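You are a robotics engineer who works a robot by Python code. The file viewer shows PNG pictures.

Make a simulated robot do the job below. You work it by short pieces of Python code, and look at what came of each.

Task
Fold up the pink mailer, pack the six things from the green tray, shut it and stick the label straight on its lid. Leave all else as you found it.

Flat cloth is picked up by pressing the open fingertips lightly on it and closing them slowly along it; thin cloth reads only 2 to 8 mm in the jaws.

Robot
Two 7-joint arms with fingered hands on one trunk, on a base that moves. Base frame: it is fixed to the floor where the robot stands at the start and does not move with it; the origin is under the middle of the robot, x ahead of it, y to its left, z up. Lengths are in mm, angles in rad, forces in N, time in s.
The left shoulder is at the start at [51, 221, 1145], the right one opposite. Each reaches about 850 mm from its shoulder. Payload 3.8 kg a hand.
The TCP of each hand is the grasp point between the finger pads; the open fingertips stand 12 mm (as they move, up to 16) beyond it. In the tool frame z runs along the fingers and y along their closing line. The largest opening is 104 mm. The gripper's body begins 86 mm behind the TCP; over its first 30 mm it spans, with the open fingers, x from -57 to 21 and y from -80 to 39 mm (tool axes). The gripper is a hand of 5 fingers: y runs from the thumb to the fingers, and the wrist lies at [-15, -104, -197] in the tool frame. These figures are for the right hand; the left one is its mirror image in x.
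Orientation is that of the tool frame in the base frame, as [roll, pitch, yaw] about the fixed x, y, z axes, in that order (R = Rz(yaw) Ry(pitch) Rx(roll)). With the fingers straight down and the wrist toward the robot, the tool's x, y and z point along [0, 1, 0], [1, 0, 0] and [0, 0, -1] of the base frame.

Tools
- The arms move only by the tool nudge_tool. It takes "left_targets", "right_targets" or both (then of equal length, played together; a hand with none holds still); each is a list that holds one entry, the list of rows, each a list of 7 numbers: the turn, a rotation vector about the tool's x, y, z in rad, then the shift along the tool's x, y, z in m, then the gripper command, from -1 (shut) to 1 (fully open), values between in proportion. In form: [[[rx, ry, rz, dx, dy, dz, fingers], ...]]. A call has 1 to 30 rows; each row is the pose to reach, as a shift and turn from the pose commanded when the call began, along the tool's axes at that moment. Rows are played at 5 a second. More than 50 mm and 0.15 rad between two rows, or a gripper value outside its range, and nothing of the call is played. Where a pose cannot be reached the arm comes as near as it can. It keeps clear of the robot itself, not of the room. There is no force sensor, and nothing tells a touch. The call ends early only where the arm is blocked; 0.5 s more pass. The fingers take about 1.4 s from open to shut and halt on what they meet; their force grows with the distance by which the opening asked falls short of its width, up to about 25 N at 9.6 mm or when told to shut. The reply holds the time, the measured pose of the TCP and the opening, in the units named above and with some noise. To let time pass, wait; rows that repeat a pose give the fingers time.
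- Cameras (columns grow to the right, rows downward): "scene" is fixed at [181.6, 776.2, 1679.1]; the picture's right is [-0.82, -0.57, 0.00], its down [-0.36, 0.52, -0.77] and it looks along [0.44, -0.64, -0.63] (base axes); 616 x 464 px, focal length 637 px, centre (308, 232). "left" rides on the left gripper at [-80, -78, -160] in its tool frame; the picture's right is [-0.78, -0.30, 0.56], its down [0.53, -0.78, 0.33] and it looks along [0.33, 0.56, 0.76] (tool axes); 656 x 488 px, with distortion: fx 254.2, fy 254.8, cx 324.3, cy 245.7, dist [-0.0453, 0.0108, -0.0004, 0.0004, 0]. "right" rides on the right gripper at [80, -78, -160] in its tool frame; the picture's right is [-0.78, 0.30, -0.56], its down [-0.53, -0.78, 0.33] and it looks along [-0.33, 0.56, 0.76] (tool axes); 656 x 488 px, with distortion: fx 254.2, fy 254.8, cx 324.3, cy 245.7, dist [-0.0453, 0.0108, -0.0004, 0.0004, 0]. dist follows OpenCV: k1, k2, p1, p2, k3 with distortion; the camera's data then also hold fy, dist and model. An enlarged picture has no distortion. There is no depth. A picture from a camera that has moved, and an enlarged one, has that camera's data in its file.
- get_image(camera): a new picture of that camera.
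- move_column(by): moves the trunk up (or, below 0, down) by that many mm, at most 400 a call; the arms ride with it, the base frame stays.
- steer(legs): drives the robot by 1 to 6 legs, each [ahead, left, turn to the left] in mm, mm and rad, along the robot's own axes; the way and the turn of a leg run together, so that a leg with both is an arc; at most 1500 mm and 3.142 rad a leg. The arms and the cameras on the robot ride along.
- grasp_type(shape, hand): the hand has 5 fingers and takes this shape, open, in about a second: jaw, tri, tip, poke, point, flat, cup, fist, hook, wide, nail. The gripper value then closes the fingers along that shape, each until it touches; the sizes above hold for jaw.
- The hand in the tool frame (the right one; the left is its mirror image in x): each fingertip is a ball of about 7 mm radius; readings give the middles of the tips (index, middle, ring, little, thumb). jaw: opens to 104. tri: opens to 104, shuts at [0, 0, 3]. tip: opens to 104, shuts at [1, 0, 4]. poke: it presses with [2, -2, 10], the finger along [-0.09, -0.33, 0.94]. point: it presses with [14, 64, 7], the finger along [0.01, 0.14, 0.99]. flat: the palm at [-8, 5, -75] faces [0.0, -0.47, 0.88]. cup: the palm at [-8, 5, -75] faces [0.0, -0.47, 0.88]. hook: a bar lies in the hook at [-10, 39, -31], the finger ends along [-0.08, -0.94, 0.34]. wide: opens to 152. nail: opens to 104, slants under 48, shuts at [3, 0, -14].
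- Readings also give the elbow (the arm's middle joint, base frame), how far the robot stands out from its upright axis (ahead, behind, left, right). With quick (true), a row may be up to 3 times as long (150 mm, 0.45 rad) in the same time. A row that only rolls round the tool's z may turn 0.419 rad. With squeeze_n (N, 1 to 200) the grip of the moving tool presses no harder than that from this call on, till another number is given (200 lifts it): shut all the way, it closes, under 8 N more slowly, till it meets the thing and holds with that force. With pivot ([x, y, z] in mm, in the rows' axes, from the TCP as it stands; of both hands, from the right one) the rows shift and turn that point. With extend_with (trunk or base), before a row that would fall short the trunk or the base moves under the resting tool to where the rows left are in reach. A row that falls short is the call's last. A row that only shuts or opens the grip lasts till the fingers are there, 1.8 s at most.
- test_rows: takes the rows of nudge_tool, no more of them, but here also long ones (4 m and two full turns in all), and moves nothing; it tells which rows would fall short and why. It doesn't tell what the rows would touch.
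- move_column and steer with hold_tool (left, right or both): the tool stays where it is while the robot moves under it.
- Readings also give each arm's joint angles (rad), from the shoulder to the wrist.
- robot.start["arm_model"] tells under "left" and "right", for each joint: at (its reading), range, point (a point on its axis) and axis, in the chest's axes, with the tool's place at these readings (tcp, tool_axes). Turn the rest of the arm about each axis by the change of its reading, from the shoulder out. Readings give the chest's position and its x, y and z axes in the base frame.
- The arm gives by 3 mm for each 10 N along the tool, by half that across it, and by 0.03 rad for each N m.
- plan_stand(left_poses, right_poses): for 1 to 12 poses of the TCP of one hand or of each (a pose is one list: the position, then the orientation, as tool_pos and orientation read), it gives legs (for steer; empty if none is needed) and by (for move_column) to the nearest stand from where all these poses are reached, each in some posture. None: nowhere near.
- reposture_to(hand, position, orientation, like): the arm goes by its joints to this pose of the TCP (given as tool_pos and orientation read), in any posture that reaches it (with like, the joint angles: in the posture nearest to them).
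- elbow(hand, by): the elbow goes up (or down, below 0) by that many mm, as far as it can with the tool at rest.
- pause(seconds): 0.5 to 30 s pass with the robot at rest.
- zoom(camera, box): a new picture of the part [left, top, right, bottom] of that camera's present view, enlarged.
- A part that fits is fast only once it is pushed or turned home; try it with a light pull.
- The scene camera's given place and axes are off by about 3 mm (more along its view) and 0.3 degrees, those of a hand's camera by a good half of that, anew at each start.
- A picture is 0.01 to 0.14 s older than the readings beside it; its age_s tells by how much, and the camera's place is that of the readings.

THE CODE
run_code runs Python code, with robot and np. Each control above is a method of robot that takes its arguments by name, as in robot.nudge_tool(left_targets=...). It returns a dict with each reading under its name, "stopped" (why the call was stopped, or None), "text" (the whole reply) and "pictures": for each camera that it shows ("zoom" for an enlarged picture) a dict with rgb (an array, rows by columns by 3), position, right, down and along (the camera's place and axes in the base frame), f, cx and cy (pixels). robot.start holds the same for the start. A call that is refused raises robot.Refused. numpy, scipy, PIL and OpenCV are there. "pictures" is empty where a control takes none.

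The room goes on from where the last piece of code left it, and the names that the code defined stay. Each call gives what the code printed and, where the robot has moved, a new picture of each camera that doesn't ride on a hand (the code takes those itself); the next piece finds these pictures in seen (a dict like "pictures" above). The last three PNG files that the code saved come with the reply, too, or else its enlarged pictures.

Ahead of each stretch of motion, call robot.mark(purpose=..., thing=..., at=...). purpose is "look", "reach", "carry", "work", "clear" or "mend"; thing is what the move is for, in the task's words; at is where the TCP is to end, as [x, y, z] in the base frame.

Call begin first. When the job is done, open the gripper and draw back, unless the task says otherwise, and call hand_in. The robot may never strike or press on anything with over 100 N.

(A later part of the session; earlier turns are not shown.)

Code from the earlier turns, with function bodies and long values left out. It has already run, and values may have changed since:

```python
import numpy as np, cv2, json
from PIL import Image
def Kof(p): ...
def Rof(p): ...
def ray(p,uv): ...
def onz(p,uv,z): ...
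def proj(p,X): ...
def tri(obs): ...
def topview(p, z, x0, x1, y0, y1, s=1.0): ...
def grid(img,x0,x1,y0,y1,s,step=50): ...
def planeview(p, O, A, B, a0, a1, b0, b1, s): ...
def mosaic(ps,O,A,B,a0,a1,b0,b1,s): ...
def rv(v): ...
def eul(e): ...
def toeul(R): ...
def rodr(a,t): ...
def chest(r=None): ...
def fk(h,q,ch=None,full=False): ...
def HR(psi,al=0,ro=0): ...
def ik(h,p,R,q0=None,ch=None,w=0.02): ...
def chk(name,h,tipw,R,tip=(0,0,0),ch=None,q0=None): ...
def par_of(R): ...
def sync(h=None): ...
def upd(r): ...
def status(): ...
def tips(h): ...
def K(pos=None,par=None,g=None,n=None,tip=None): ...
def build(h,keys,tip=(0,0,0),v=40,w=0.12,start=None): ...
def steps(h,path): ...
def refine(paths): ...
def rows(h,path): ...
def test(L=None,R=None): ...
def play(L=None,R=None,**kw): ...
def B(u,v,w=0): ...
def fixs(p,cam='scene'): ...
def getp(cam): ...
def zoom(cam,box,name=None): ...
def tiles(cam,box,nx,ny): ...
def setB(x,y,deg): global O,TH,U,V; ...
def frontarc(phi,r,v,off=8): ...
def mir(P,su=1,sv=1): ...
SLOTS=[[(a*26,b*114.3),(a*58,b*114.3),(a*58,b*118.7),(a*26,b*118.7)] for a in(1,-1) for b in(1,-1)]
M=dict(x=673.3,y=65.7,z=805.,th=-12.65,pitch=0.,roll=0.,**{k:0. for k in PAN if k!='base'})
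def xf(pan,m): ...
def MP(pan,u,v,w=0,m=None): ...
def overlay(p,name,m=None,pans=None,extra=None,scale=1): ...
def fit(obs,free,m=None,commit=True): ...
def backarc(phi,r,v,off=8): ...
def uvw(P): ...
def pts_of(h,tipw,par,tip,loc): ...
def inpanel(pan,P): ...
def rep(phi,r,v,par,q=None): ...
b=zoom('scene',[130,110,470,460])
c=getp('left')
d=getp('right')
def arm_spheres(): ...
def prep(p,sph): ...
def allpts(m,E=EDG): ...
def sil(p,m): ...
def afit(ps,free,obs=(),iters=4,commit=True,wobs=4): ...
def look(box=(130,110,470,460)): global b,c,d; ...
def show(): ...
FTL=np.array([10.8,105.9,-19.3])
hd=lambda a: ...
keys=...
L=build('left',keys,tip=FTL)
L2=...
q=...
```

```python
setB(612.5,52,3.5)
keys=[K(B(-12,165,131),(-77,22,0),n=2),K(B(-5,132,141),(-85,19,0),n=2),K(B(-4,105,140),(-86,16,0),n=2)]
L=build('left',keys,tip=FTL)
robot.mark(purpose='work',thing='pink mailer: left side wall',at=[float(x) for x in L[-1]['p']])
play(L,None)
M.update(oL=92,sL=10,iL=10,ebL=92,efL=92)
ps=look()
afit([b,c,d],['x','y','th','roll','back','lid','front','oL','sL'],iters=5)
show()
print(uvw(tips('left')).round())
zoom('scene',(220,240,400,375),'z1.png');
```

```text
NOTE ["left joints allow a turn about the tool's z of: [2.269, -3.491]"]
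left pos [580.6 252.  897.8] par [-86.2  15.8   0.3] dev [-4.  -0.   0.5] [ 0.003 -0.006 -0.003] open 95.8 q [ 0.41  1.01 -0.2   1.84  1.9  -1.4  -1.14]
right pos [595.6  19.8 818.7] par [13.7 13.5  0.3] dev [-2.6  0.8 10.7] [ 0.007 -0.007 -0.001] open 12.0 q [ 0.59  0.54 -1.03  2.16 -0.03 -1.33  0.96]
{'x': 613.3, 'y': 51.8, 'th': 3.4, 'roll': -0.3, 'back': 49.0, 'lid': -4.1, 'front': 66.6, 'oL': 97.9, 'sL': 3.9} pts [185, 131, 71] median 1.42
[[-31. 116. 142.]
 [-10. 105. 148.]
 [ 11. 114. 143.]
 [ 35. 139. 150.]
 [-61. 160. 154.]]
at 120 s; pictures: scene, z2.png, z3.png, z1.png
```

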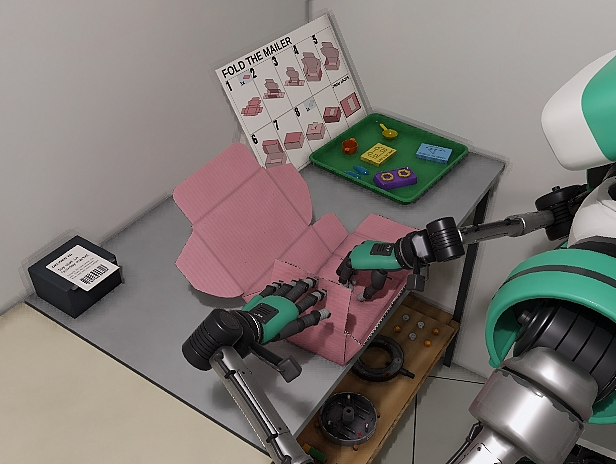

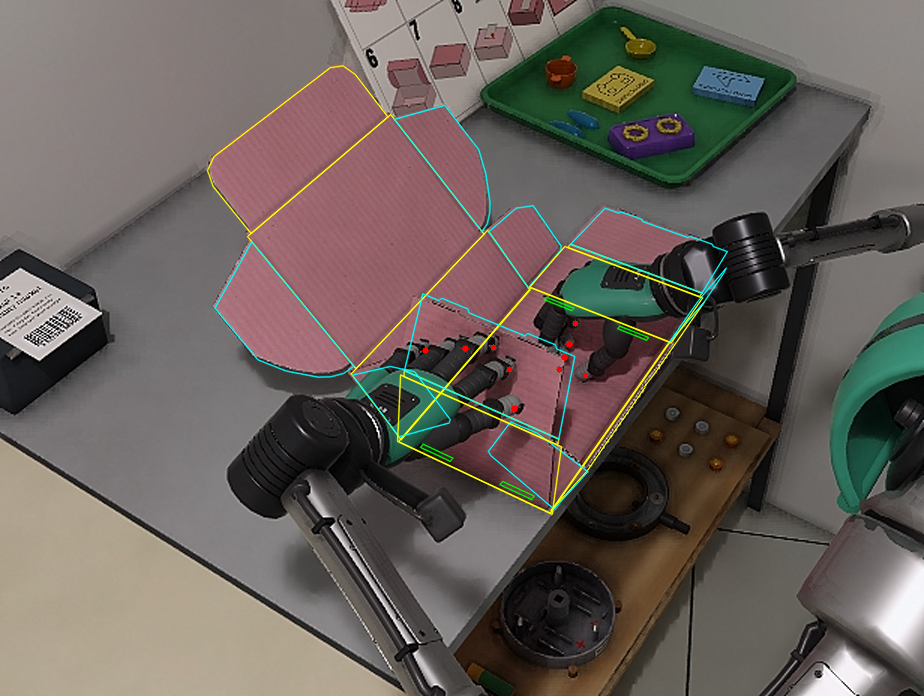

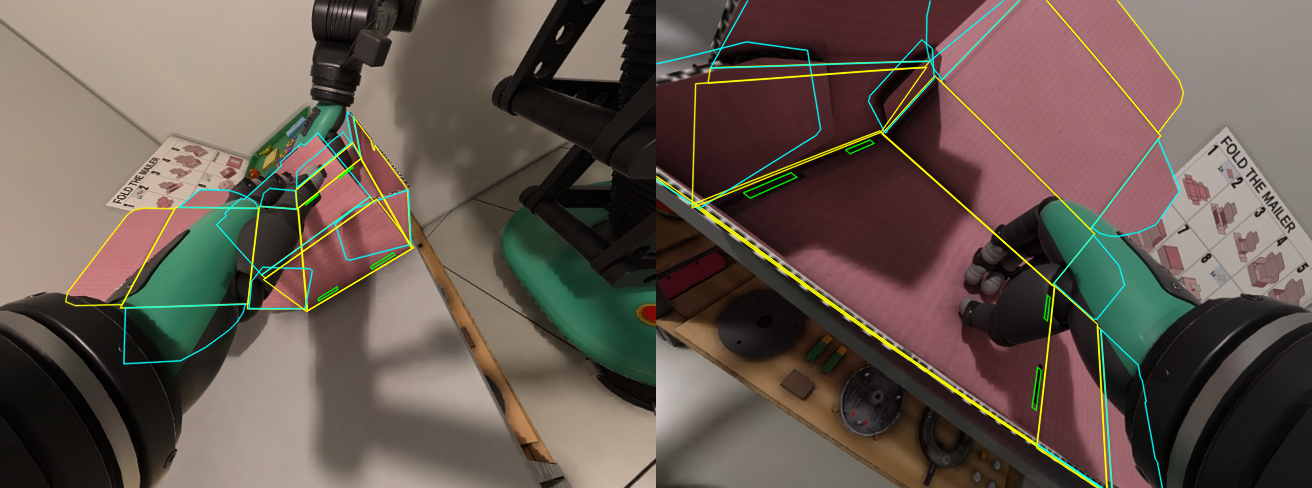

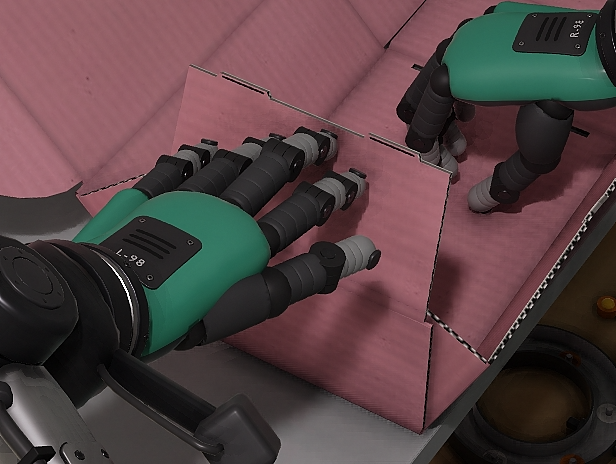

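```python
m1=afit([b,c,d],['oL','sL','iL','back','front'],iters=5)
r1=zoom('right',(0,0,330,245),'z1.png')
overlay(r1,'z2.png',pans=['oL','sL','iL','efL','ebL','base'])
l1=zoom('left',(230,100,450,330));overlay(l1,'z3.png',pans=['oL','sL','iL','base'],scale=1.3)
print(inpanel('iL',tips('left')).round())
```

```text
{'oL': 97.8, 'sL': 3.3, 'iL': 11.8, 'back': 49.0, 'front': 66.5} pts [185, 130, 70] median 1.43
[[-31. 262. -28.]
 [-10. 271. -20.]
 [ 11. 264. -27.]
 [ 35. 260. -53.]
 [-61. 256. -73.]]
at 120 s; pictures: z1.png, z2.png, z3.png
```

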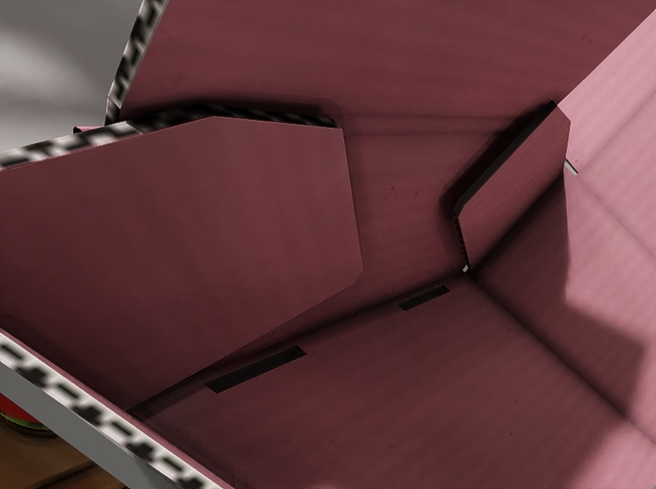

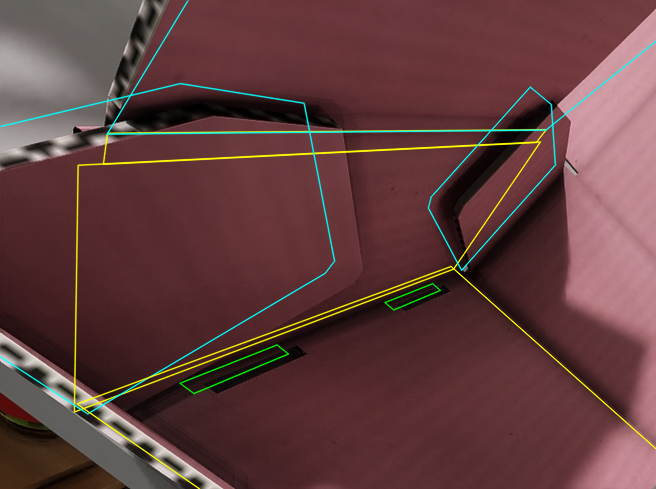

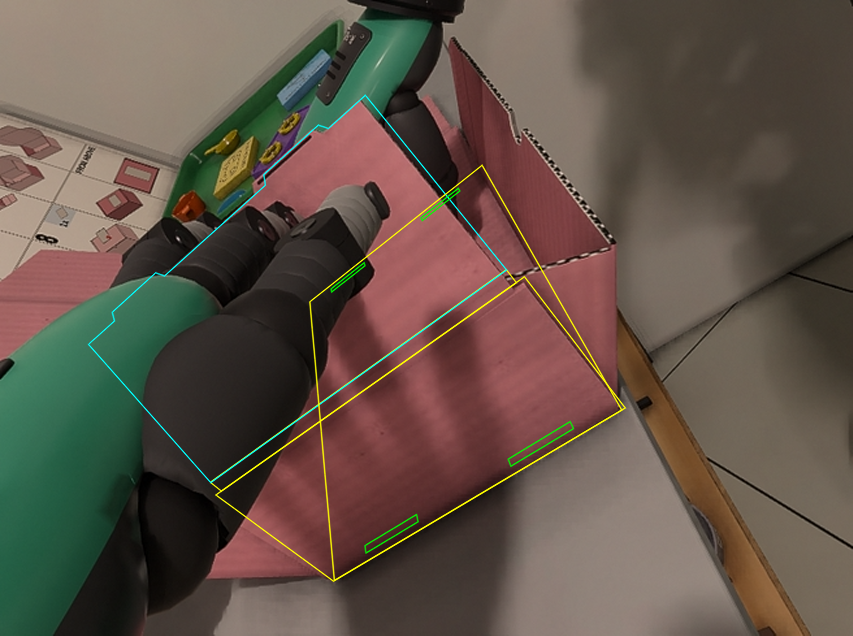

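```python
print(SLOTS)
s1=zoom('scene',(220,240,400,375))
obs=[(r1,'base',(-58,118.5,0),(205,384)),(r1,'base',(-26,118.5,0),(296,346)),(r1,'base',(26,118.5,0),(398,303)),(r1,'base',(58,118.5,0),(441,285)),
(l1,'oL',(-80.5,123.5,-2),(618/1.3,400/1.3)),(l1,'oL',(-80.5,201,-2),(522/1.3,282/1.3)),(l1,'iL',(-73.5,283.5,-2),(360/1.3,98/1.3)),(l1,'oL',(80.5,123.5,-2),(333/1.3,578/1.3)),
(s1,'iL',(-73.5,283.5,-1),(451,166)),(s1,'iL',(73.5,283.5,-1),(190,65)),(s1,'oL',(-80.5,201,-1),(431,322)),(s1,'oL',(-80.5,123.5,-1),(423,431)),(s1,'front',(-156.5,120,-1),(488,361))]
M.update(sL=5,iL=5)
fit(obs,['x','y','th','roll','oL','sL','front'])
print(inpanel('iL',tips('left')).round())
overlay(r1,'z2.png',pans=['oL','sL','iL','efL','ebL','base']);overlay(s1,'z1.png',extra=tips('left'),scale=1.4);
```

```text
[[(26, 114.3), (58, 114.3), (58, 118.7), (26, 118.7)], [(26, -114.3), (58, -114.3), (58, -118.7), (26, -118.7)], [(-26, 114.3), (-58, 114.3), (-58, 118.7), (-26, 118.7)], [(-26, -114.3), (-58, -114.3), (-58, -118.7), (-26, -118.7)]]
{'x': 617.1, 'y': 48.5, 'th': 3.8, 'roll': 0.2, 'oL': 92.0, 'sL': 11.4, 'front': 65.9} res mm [1.5 1.1 1.  0.7 2.8 1.6 2.7 3.4 2.6 0.9 2.3 1.6 2.2]
[[-34. 263. -21.]
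 [-13. 272. -12.]
 [  9. 265. -19.]
 [ 32. 263. -45.]
 [-64. 260. -66.]]
at 120 s; pictures: z2.png, z1.png
```

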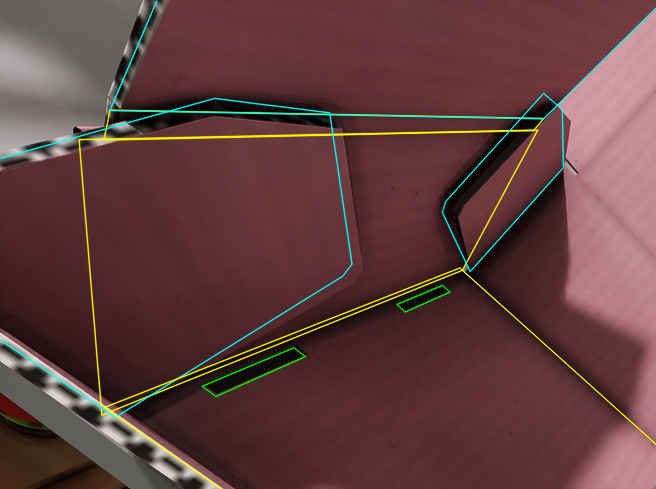

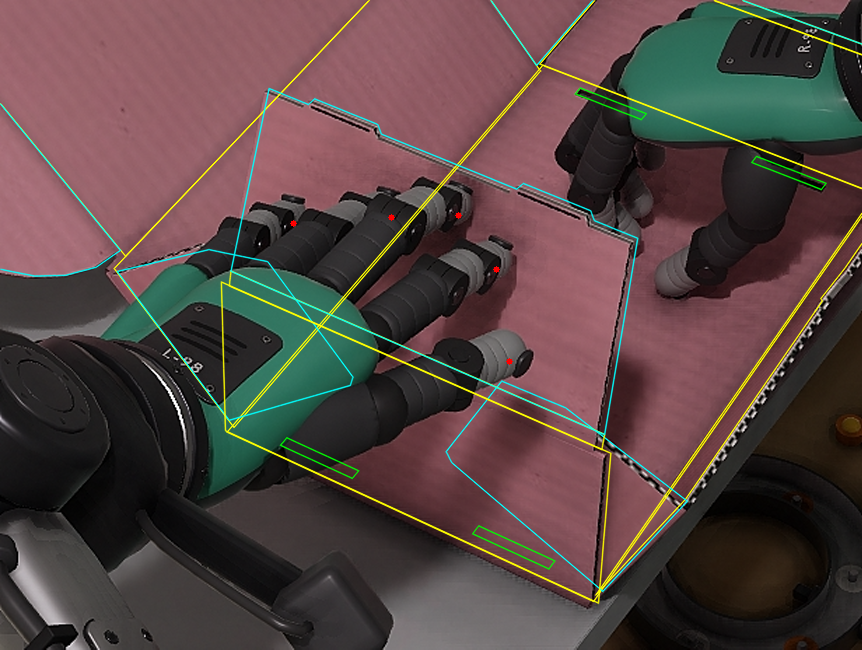

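```python
setB(616,48.5,3.8)
keys=[K(B(-6,89,126),(-86,13,0),n=2),K(B(-6,74,110),(-86,10,0),n=2)]
L=build('left',keys,tip=FTL)
robot.mark(purpose='work',thing='pink mailer: left inner wall',at=[float(x) for x in L[-1]['p']])
play(L,None)
M.update(oL=97,sL=25,iL=25,ebL=100,efL=100)
ps=look()
afit([b,c,d],['oL','sL','back','lid','front'],iters=5)
show()
print(uvw(tips('left')).round(), inpanel('iL',tips('left')).round())
r1=zoom('right',(0,0,330,245),'z1.png')
```

```text
NOTE ["left joints allow a turn about the tool's z of: [2.443, -3.316]"]
left pos [583.5 221.1 881.3] par [-86.   10.8   0.5] dev [-3.8 -0.8  3.7] [-0.013 -0.01  -0.001] open 95.8 q [ 0.5   0.96 -0.33  1.88  1.75 -1.37 -1.04]
right pos [595.2  19.6 818.3] par [13.7 13.5  0.3] dev [-3.   0.6 10.3] [ 0.007 -0.007 -0.001] open 12.2 q [ 0.59  0.54 -1.03  2.16 -0.03 -1.33  0.96]
{'oL': 98.5, 'sL': 17.6, 'back': 52.6, 'lid': -7.5, 'front': 63.5} pts [185, 144, 93] median 2.4
[[-33.  85. 118.]
 [-11.  72. 118.]
 [ 10.  83. 119.]
 [ 33. 107. 128.]
 [-63. 127. 133.]] [[-33. 249. -14.]
 [-11. 259.  -6.]
 [ 10. 251. -14.]
 [ 33. 238. -36.]
 [-63. 225. -53.]]
at 122 s; pictures: scene, z2.png, z3.png, z1.png
```

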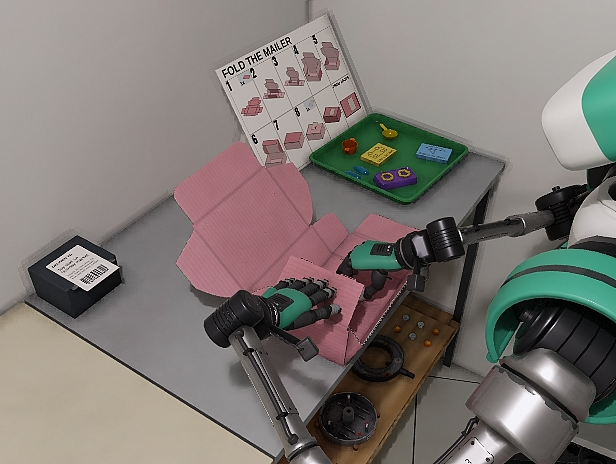

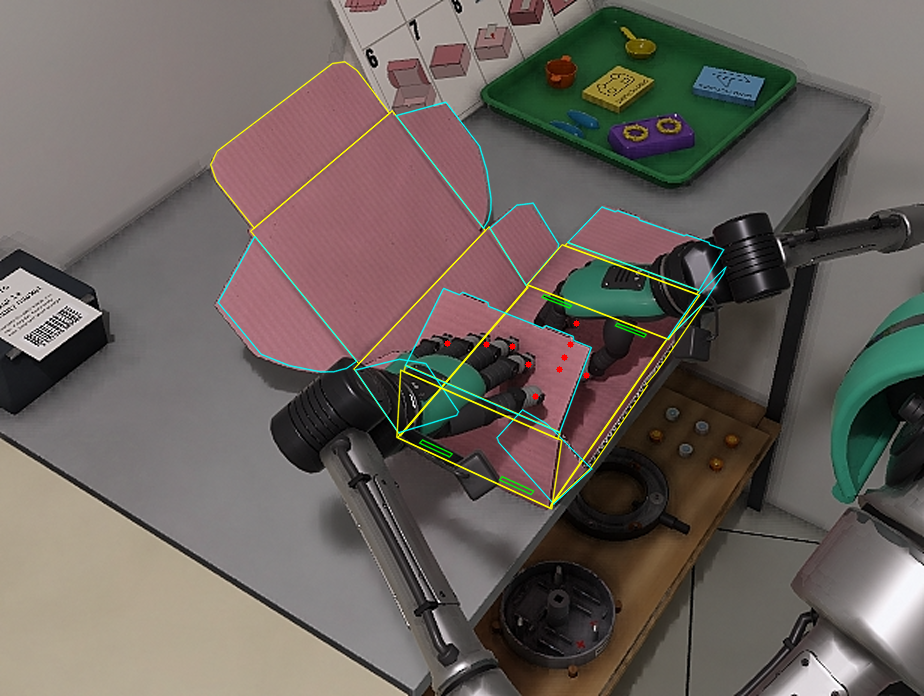

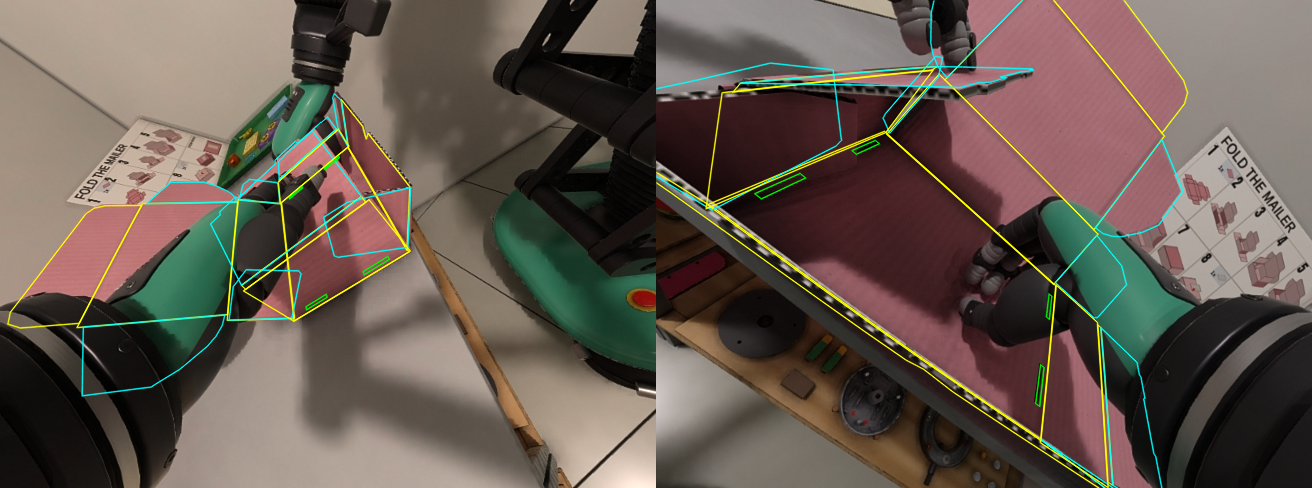

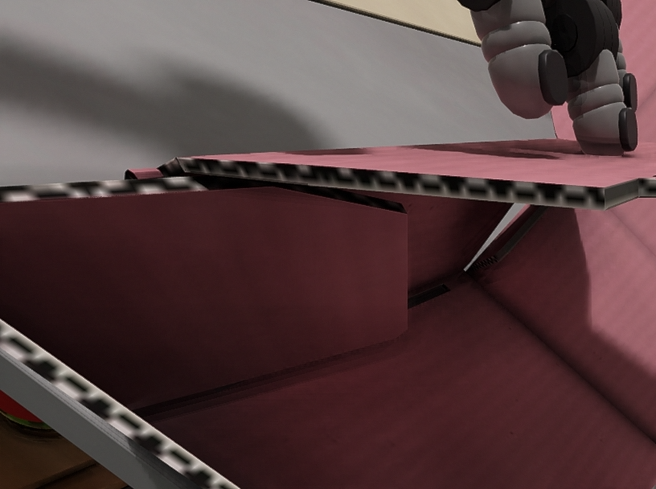

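```python
def bright(p,name,g=0.55,scale=1):
    im=(255*(p['rgb']/255.)**g).astype(np.uint8);q=dict(p);q['rgb']=im
    if name: Image.fromarray(cv2.resize(im,None,fx=scale,fy=scale,interpolation=cv2.INTER_CUBIC)).save(name)
    return q
r2=zoom('right',(170,60,330,180));bright(r2,'z1.png')
s1=zoom('scene',(220,240,400,375),'z2.png')
l1=zoom('left',(230,100,450,330),'z3.png')
```

```text
at 122 s; pictures: z1.png, z2.png, z3.png
```

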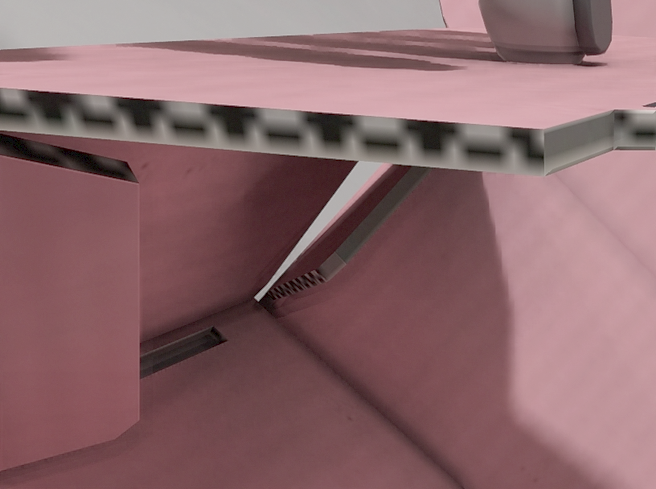

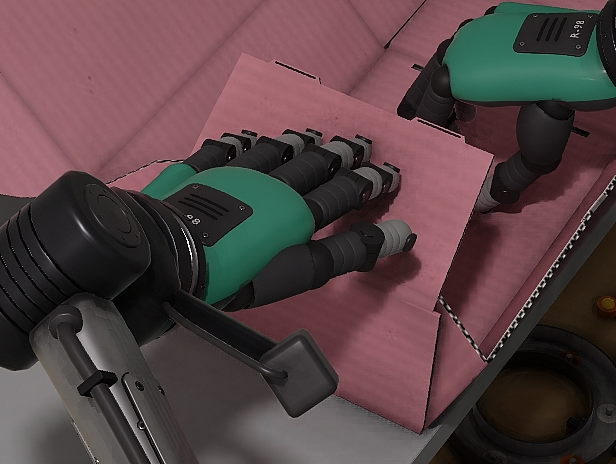

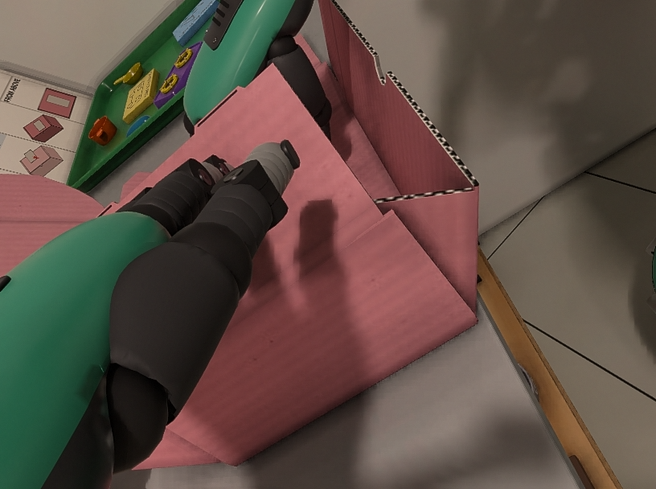

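```python
obs=[(r2,'base',(58,118.5,0),(214,326)),(r2,'base',(58,114.3,0),(228,340)),(r2,'efL',(-139,195,0),(139,183)),(r2,'efL',(-85,195,0),(139,420)),(r2,'ebL',(85,195,0),(347,262)),(r2,'ebL',(82,191,0),(326,282)),(r2,'iL',(-73.5,283.5,0),(545,175)),
(l1,'oL',(-80.5,123.5,-2),(476,322)),(l1,'oL',(-80.5,201,-2),(393,208)),(l1,'iL',(-73.5,283.5,-2),(276,63)),(l1,'oL',(80.5,123.5,-2),(237,464)),(l1,'front',(-156.5,120,-1),(478,186)),
(s1,'iL',(-73.5,283.5,-2),(494,154)),(s1,'iL',(73.5,283.5,-2),(243,53)),(s1,'oL',(-80.5,201,-2),(440,313)),(s1,'oL',(-80.5,123.5,-2),(423,434)),(s1,'front',(-156.5,120,-1),(488,361))]
M.update(iL=25)
fit(obs,['x','y','th','oL','sL','front','efL','ebL'])
print(M['back'],inpanel('iL',tips('left')).round())
for pan,sg in(('efL',-1),('ebL',1)):
    P=[MP(pan,sg*a,e,-1) for a,e in((85,195),(139,195),(151,172),(155,120))]
    print(pan,uvw(np.array(P)).round(),inpanel('iL',P).round())
```

```text
{'x': 616.0, 'y': 48.3, 'th': 3.3, 'oL': 98.8, 'sL': 19.7, 'front': 64.6, 'efL': 113.2, 'ebL': 111.5} res mm [1.2 1.  1.  0.9 8.5 6.2 0.3 1.  3.7 3.6 5.7 2.1 1.5 1.2 1.7 0.9 2.5]
52.6395849894256 [[-33. 248. -16.]
 [-10. 258.  -9.]
 [ 10. 250. -16.]
 [ 33. 236. -38.]
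 [-63. 223. -54.]]
efL [[ -19.   90.   34.]
 [ -43.   90.   83.]
 [ -67.   99.   85.]
 [-112.  120.   68.]] [[ -19.  194.   48.]
 [ -43.  223.    9.]
 [ -67.  217.    2.]
 [-112.  190.    3.]]
ebL [[ 27.  92.  46.]
 [ 60.  92.  89.]
 [ 84. 101.  86.]
 [125. 120.  60.]] [[ 27. 199.  37.]
 [ 60. 225.   2.]
 [ 84. 216.   0.]
 [125. 185.  10.]]
at 122 s; pictures: none, as the robot has not moved
```

```python
keys=[K(B(-6,53,98),(-86.5,10,0),n=3)]
L=build('left',keys,tip=FTL)
robot.mark(purpose='work',thing='pink mailer: left inner wall',at=[float(x) for x in L[-1]['p']])
play(L,None)
M.update(oL=100,sL=30,iL=32,ebL=120,efL=118)
ps=look();show()
print(uvw(tips('left')).round(), inpanel('iL',tips('left')).round())
r1=zoom('right',(0,0,400,300));bright(r1,'z1.png',0.7)
```

```text
NOTE ["left joints allow a turn about the tool's z of: [2.443, -2.269]"]
left pos [587.5 200.2 868.6] par [-86.6  10.4   0.6] dev [-2.5 -0.7  3. ] [-0.006 -0.011 -0.002] open 95.8 q [ 0.52  0.91 -0.38  1.88  1.7  -1.35 -1.02]
right pos [595.1  19.5 818.6] par [13.7 13.5  0.3] dev [-3.1  0.5 10.6] [ 0.007 -0.007 -0.001] open 10.9 q [ 0.59  0.54 -1.03  2.17 -0.03 -1.34  0.96]
[[-31.  63. 105.]
 [-11.  55.  98.]
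 [ 12.  61. 106.]
 [ 35.  85. 115.]
 [-61. 106. 120.]] [[-31. 255. -11.]
 [-11. 261.  -2.]
 [ 12. 258. -11.]
 [ 35. 237. -28.]
 [-61. 219. -39.]]
at 123 s; pictures: scene, z2.png, z3.png, z1.png
```

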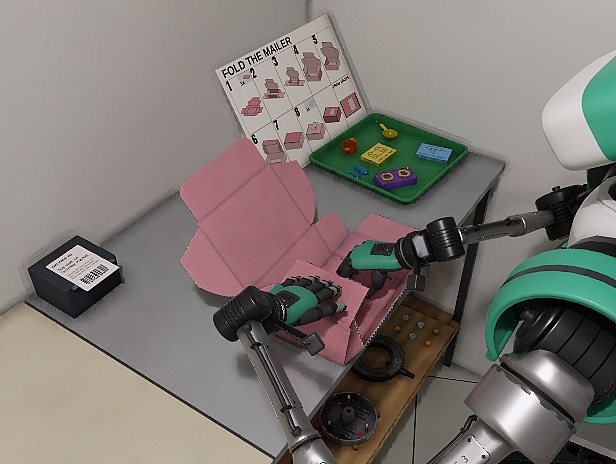

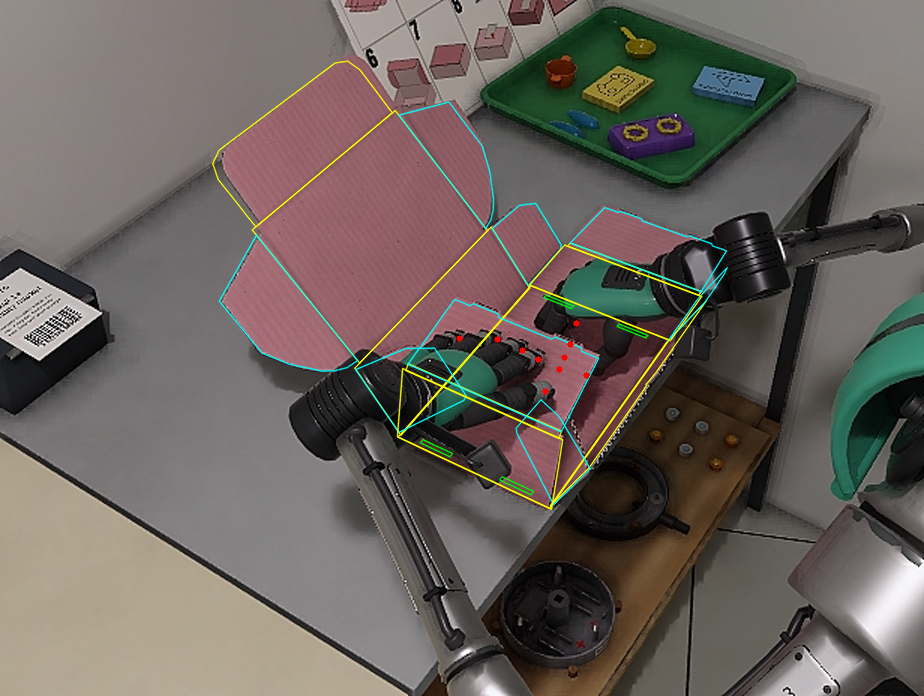

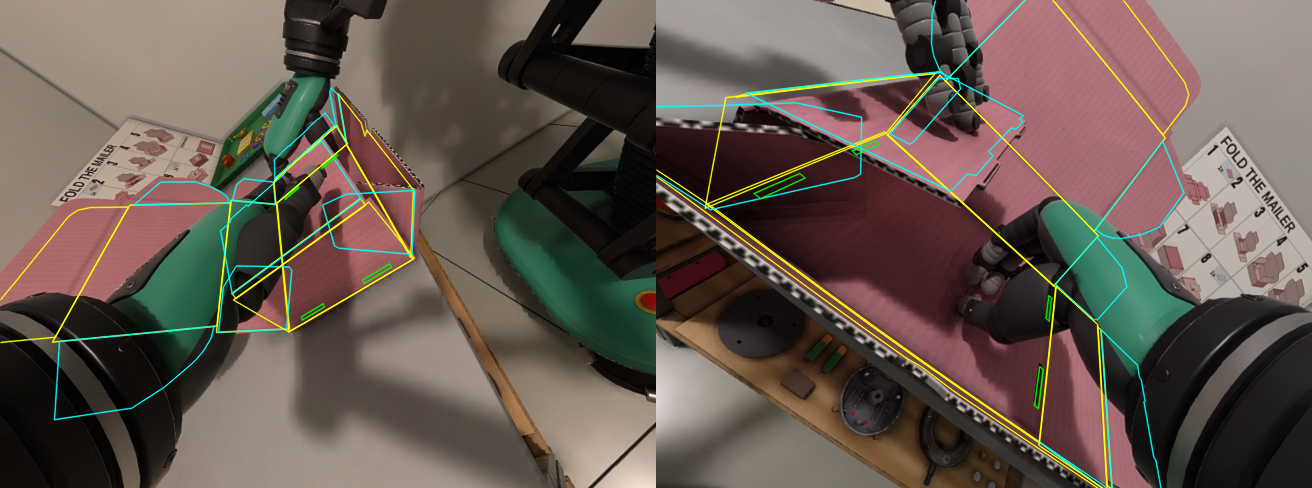

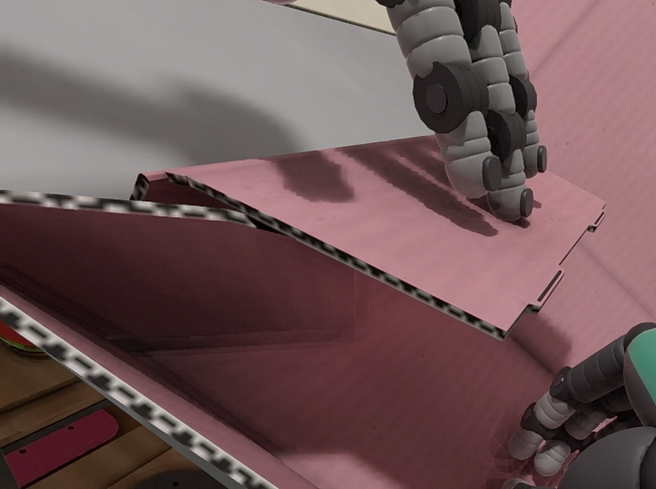

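```python
s1=zoom('scene',(220,240,400,375),'z2.png')
l1=zoom('left',(230,100,450,330),'z3.png')
afit([b,c,d],['back','lid','front'],iters=4);
```

```text
{'back': 52.6, 'lid': -2.7, 'front': 61.1} pts [191, 151, 85] median 2.63
at 123 s; pictures: z2.png, z3.png
```

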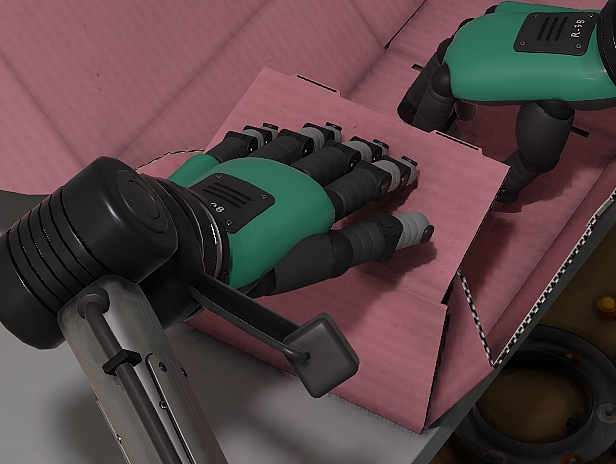

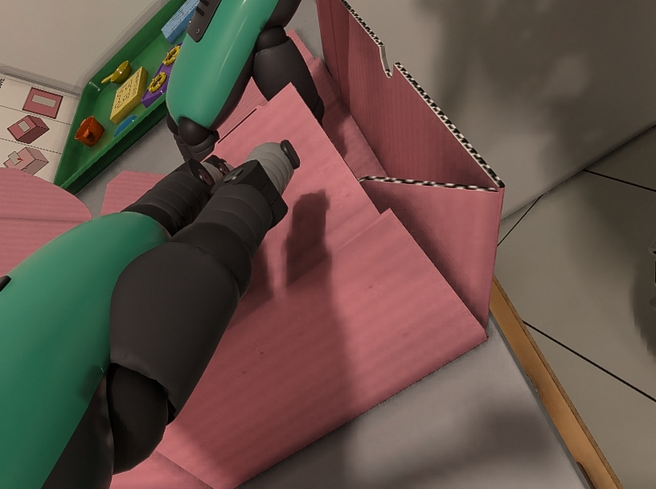

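```python
obs=[(l1,'oL',(-80.5,123.5,-2),(487,339)),(l1,'oL',(-80.5,201,-2),(391,208)),(l1,'iL',(-73.5,283.5,-2),(290,82)),(l1,'front',(-156.5,120,-1),(503,187)),(l1,'efL',(-151,172,-1),(368,178)),
(s1,'iL',(-73.5,283.5,-2),(509,166)),(s1,'iL',(73.5,283.5,-2),(264,67)),(s1,'oL',(-80.5,201,-2),(447,305)),(s1,'oL',(-80.5,123.5,-2),(423,434)),(s1,'front',(-156.5,120,-1),(494,365)),(s1,'efL',(-151,172,-1),(459,271)),
(r1,'efL',(-85,195,0),(354,333)),(r1,'iL',(-73.5,283.5,0),(503,341)),(r1,'oL',(-80.5,201,-2),(140,174))]
fit(obs,['x','y','th','oL','sL','iL','front','efL'])
print(inpanel('iL',tips('left')).round())
for pan,sg in(('efL',-1),('ebL',1)):
    P=[MP(pan,sg*a,e,-1) for a,e in((85,195),(139,195),(151,172),(155,120))]
    print(pan,uvw(np.array(P)).round(),inpanel('iL',P).round())
overlay(s1,'z1.png',scale=1.5,extra=tips('left'));
r2=zoom('right',(0,40,240,220));bright(r2,'z2.png',0.5)
```

```text
{'x': 615.9, 'y': 49.7, 'th': 3.4, 'oL': 105.7, 'sL': 14.0, 'iL': 43.4, 'front': 62.2, 'efL': 133.5} res mm [1.1 3.1 2.2 3.3 3.6 1.8 0.8 2.1 0.8 2.  4.1 1.7 0.9 2.2]
[[-31. 250. -15.]
 [-11. 257.  -6.]
 [ 12. 253. -15.]
 [ 35. 232. -31.]
 [-60. 214. -42.]]
efL [[ -34.   68.   30.]
 [ -59.   68.   78.]
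 [ -79.   84.   81.]
 [-114.  120.   67.]] [[ -34.  223.   55.]
 [ -59.  237.   10.]
 [ -79.  222.    2.]
 [-114.  184.    5.]]
ebL [[ 31.  82.  44.]
 [ 64.  82.  86.]
 [ 87.  94.  84.]
 [125. 120.  60.]] [[ 31. 213.  38.]
 [ 64. 226.  -3.]
 [ 87. 214.  -4.]
 [125. 182.  12.]]
at 123 s; pictures: z1.png, z2.png
```

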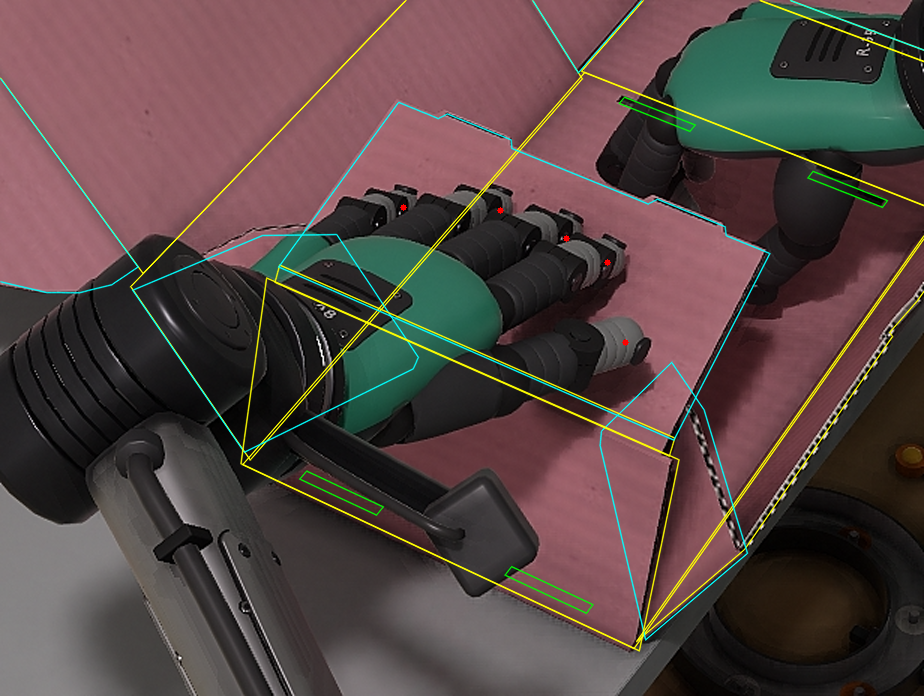

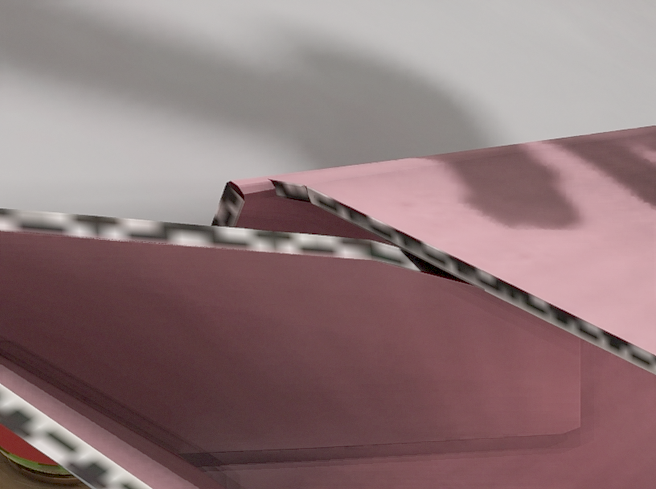

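```python
print(uvw(np.array([MP('iL',0,283.5,-2),MP('iL',0,207.5,-2),MP('oL',0,201,-2)])).round())
keys=[K(B(-4,16,111),(-86.6,6,0),n=3),K(B(-4,20,100),(-86.6,4,0),n=2),K(B(-4,28,91),(-86.6,4,0),n=2)]
L=build('left',keys,tip=FTL)
test(L,None)
```

```text
[[  0.  26. 102.]
 [  0.  99.  81.]
 [  0. 103.  74.]]
7 rows; every row is in reach
left fingertips at the last pose, as now bent (base frame): [[584.0, 87.0, 901.0], [606.0, 79.0, 894.0], [628.0, 87.0, 901.0], [649.0, 111.0, 912.0], [553.0, 125.0, 920.0]]
at 123 s; pictures: scene
```

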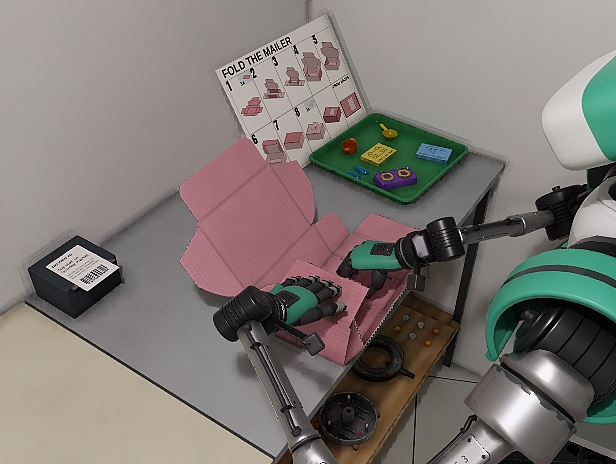

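```python
robot.mark(purpose='work',thing='pink mailer: left inner wall',at=[float(x) for x in L[-1]['p']])
play(L,None)
print(uvw(tips('left')).round())
s1=zoom('scene',(220,240,400,375),'z2.png')
l1=zoom('left',(230,100,500,370),'z3.png')
r1=zoom('right',(0,0,400,300));bright(r1,'z1.png',0.7);
```

```text
NOTE ["left joints allow a turn about the tool's z of: [2.443, -2.094]"]
left pos [590.7 178.2 873.5] par [-86.6   4.6   0.5] dev [-2.6 -2.7  4.1] [-0.009 -0.01   0.001] open 0.0 q [ 0.64  0.86 -0.49  1.9   1.57 -1.4  -0.88]
right pos [595.8  21.  817.4] par [13.6 13.4  0.3] dev [-2.4  2.   9.4] [ 0.008 -0.006 -0.002] open 12.9 q [ 0.58  0.54 -1.03  2.16 -0.03 -1.33  0.96]
[[-30.  35. 103.]
 [ -7.  26.  97.]
 [ 14.  34. 101.]
 [ 37.  57. 113.]
 [-58.  77. 120.]]
at 125 s; pictures: scene, z2.png, z3.png, z1.png
```

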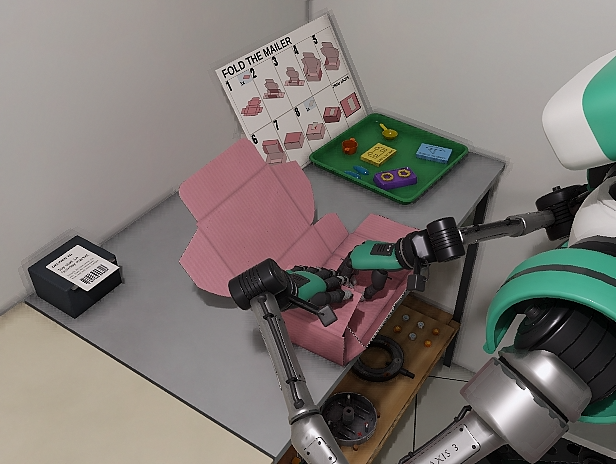

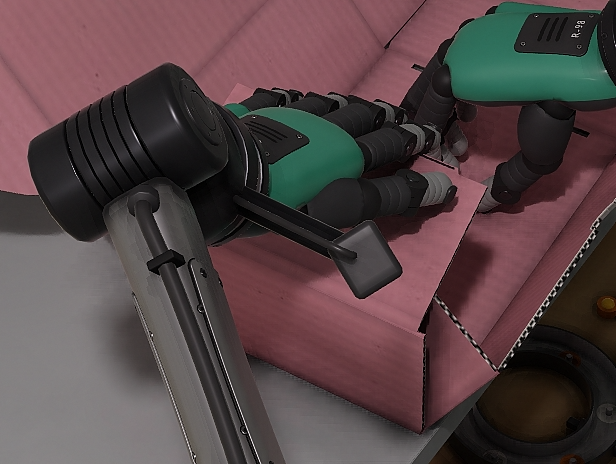

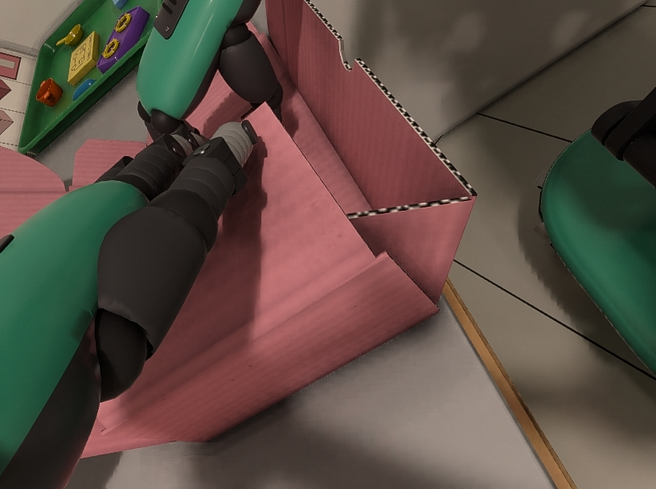

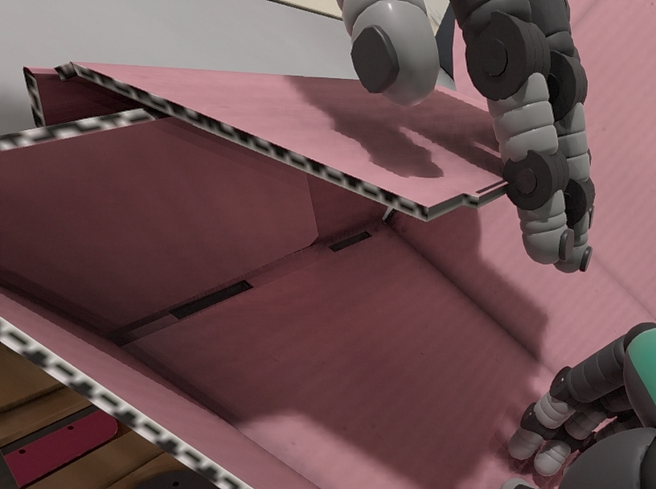

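```python
obs=[(l1,'oL',(-80.5,123.5,-2),(437,311)),(l1,'oL',(-80.5,201,-2),(386,254)),(l1,'iL',(-73.5,283.5,-2),(266,102)),(l1,'front',(-156.5,120,-1),(475,196)),
(s1,'iL',(-73.5,283.5,-2),(488,185)),(s1,'oL',(-80.5,201,-2),(425,334)),(s1,'oL',(-80.5,123.5,-2),(423,434)),(s1,'front',(-156.5,120,-1),(498,371)),
(r1,'efL',(-85,195,0),(317,240)),(r1,'iL',(-73.5,283.5,0),(428,221)),(r1,'oL',(-80.5,201,-2),(25,67)),(r1,'base',(-26,118.7,0),(244,280)),(r1,'base',(58,118.7,0),(365,231))]
M.update(sL=35,iL=35)
fit(obs,['x','y','th','oL','sL','iL','front','efL'])
print(inpanel('iL',tips('left')).round())
ps=look();afit([b,c,d],['back','lid'],iters=4);show()
for pan,sg in(('efL',-1),('ebL',1)):
    P=[MP(pan,sg*a,e,-1) for a,e in((85,195),(139,195),(151,172),(155,120))]
    print(pan,uvw(np.array(P)).round(),inpanel('iL',P).round())
print(uvw(np.array([MP('iL',0,283.5,-2),MP('iL',0,207.5,-2),MP('oL',0,201,-2)])).round())
```

```text
{'x': 615.6, 'y': 48.5, 'th': 2.9, 'oL': 88.0, 'sL': 32.9, 'iL': 38.0, 'front': 59.5, 'efL': 105.9} res mm [1.2 2.2 1.6 1.7 1.2 0.8 0.3 2.  1.3 0.8 1.4 1.2 0.9]
[[-30. 296.  11.]
 [ -7. 302.  19.]
 [ 14. 296.  13.]
 [ 37. 278.  -6.]
 [-59. 263. -20.]]
{'back': 50.3, 'lid': -0.2} pts [172, 161, 83] median 2.62
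efL [[ -20.   99.   41.]
 [ -47.   99.   88.]
 [ -72.  105.   87.]
 [-118.  120.   65.]] [[ -20.  215.   46.]
 [ -47.  231.    3.]
 [ -72.  225.    1.]
 [-118.  204.   16.]]
ebL [[ 33.  82.  45.]
 [ 67.  82.  87.]
 [ 90.  94.  83.]
 [128. 120.  58.]] [[ 33. 232.  48.]
 [ 67. 247.   9.]
 [ 90. 235.   8.]
 [128. 201.  23.]]
[[  0.  52. 111.]
 [  0. 123.  83.]
 [  0. 127.  77.]]
at 125 s; pictures: z2.png, z3.png
```

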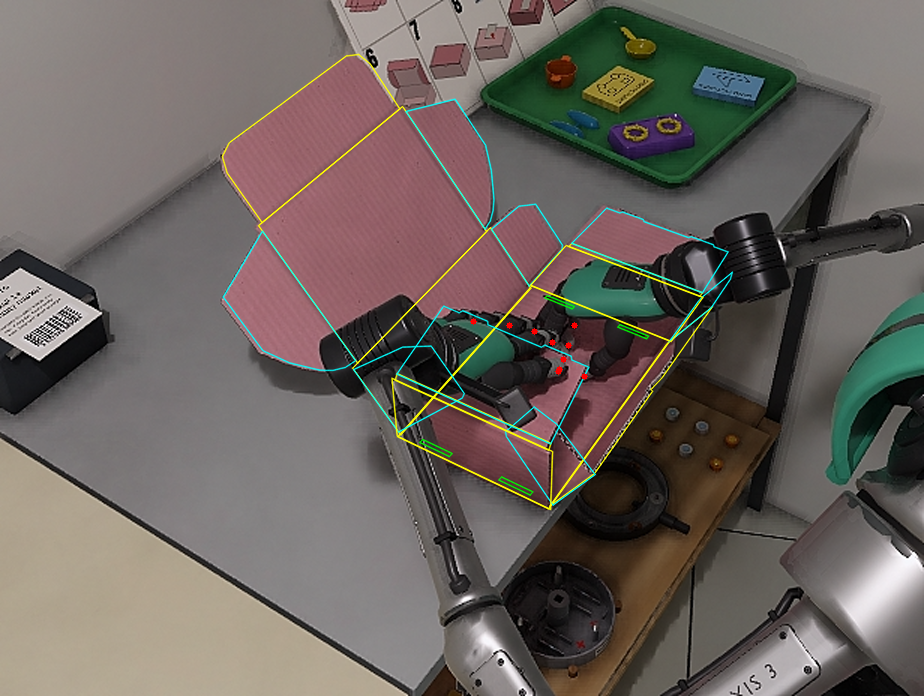

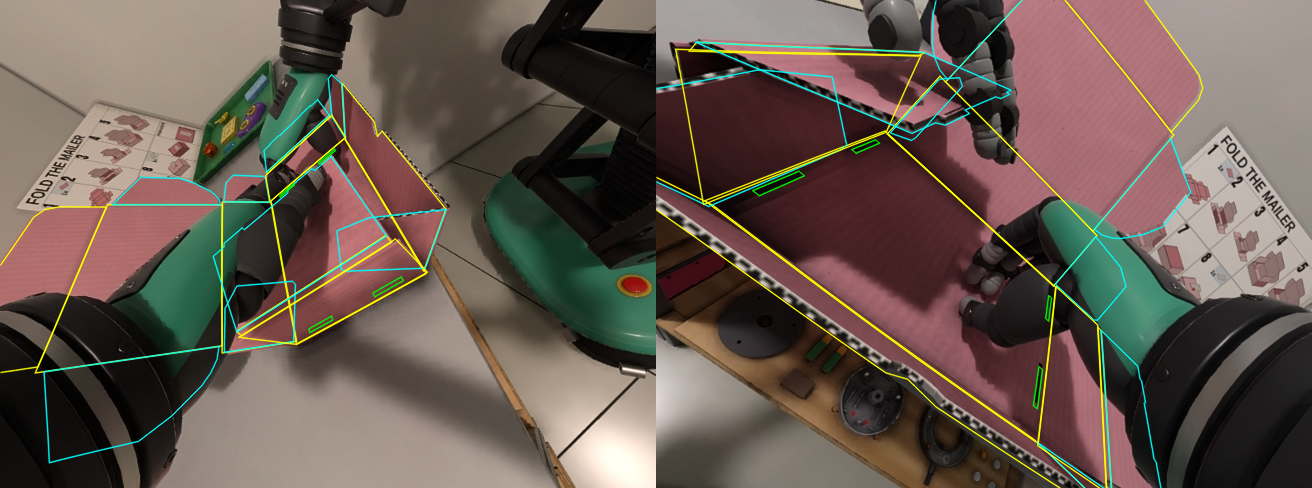

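```python
from matplotlib.path import Path as MPath
```

```text
Traceback (most recent call last):
  File "code98", line 1, in <module>
    from matplotlib.path import Path as MPath
ModuleNotFoundError: No module named 'matplotlib'
at 125 s; pictures: none, as the robot has not moved
```

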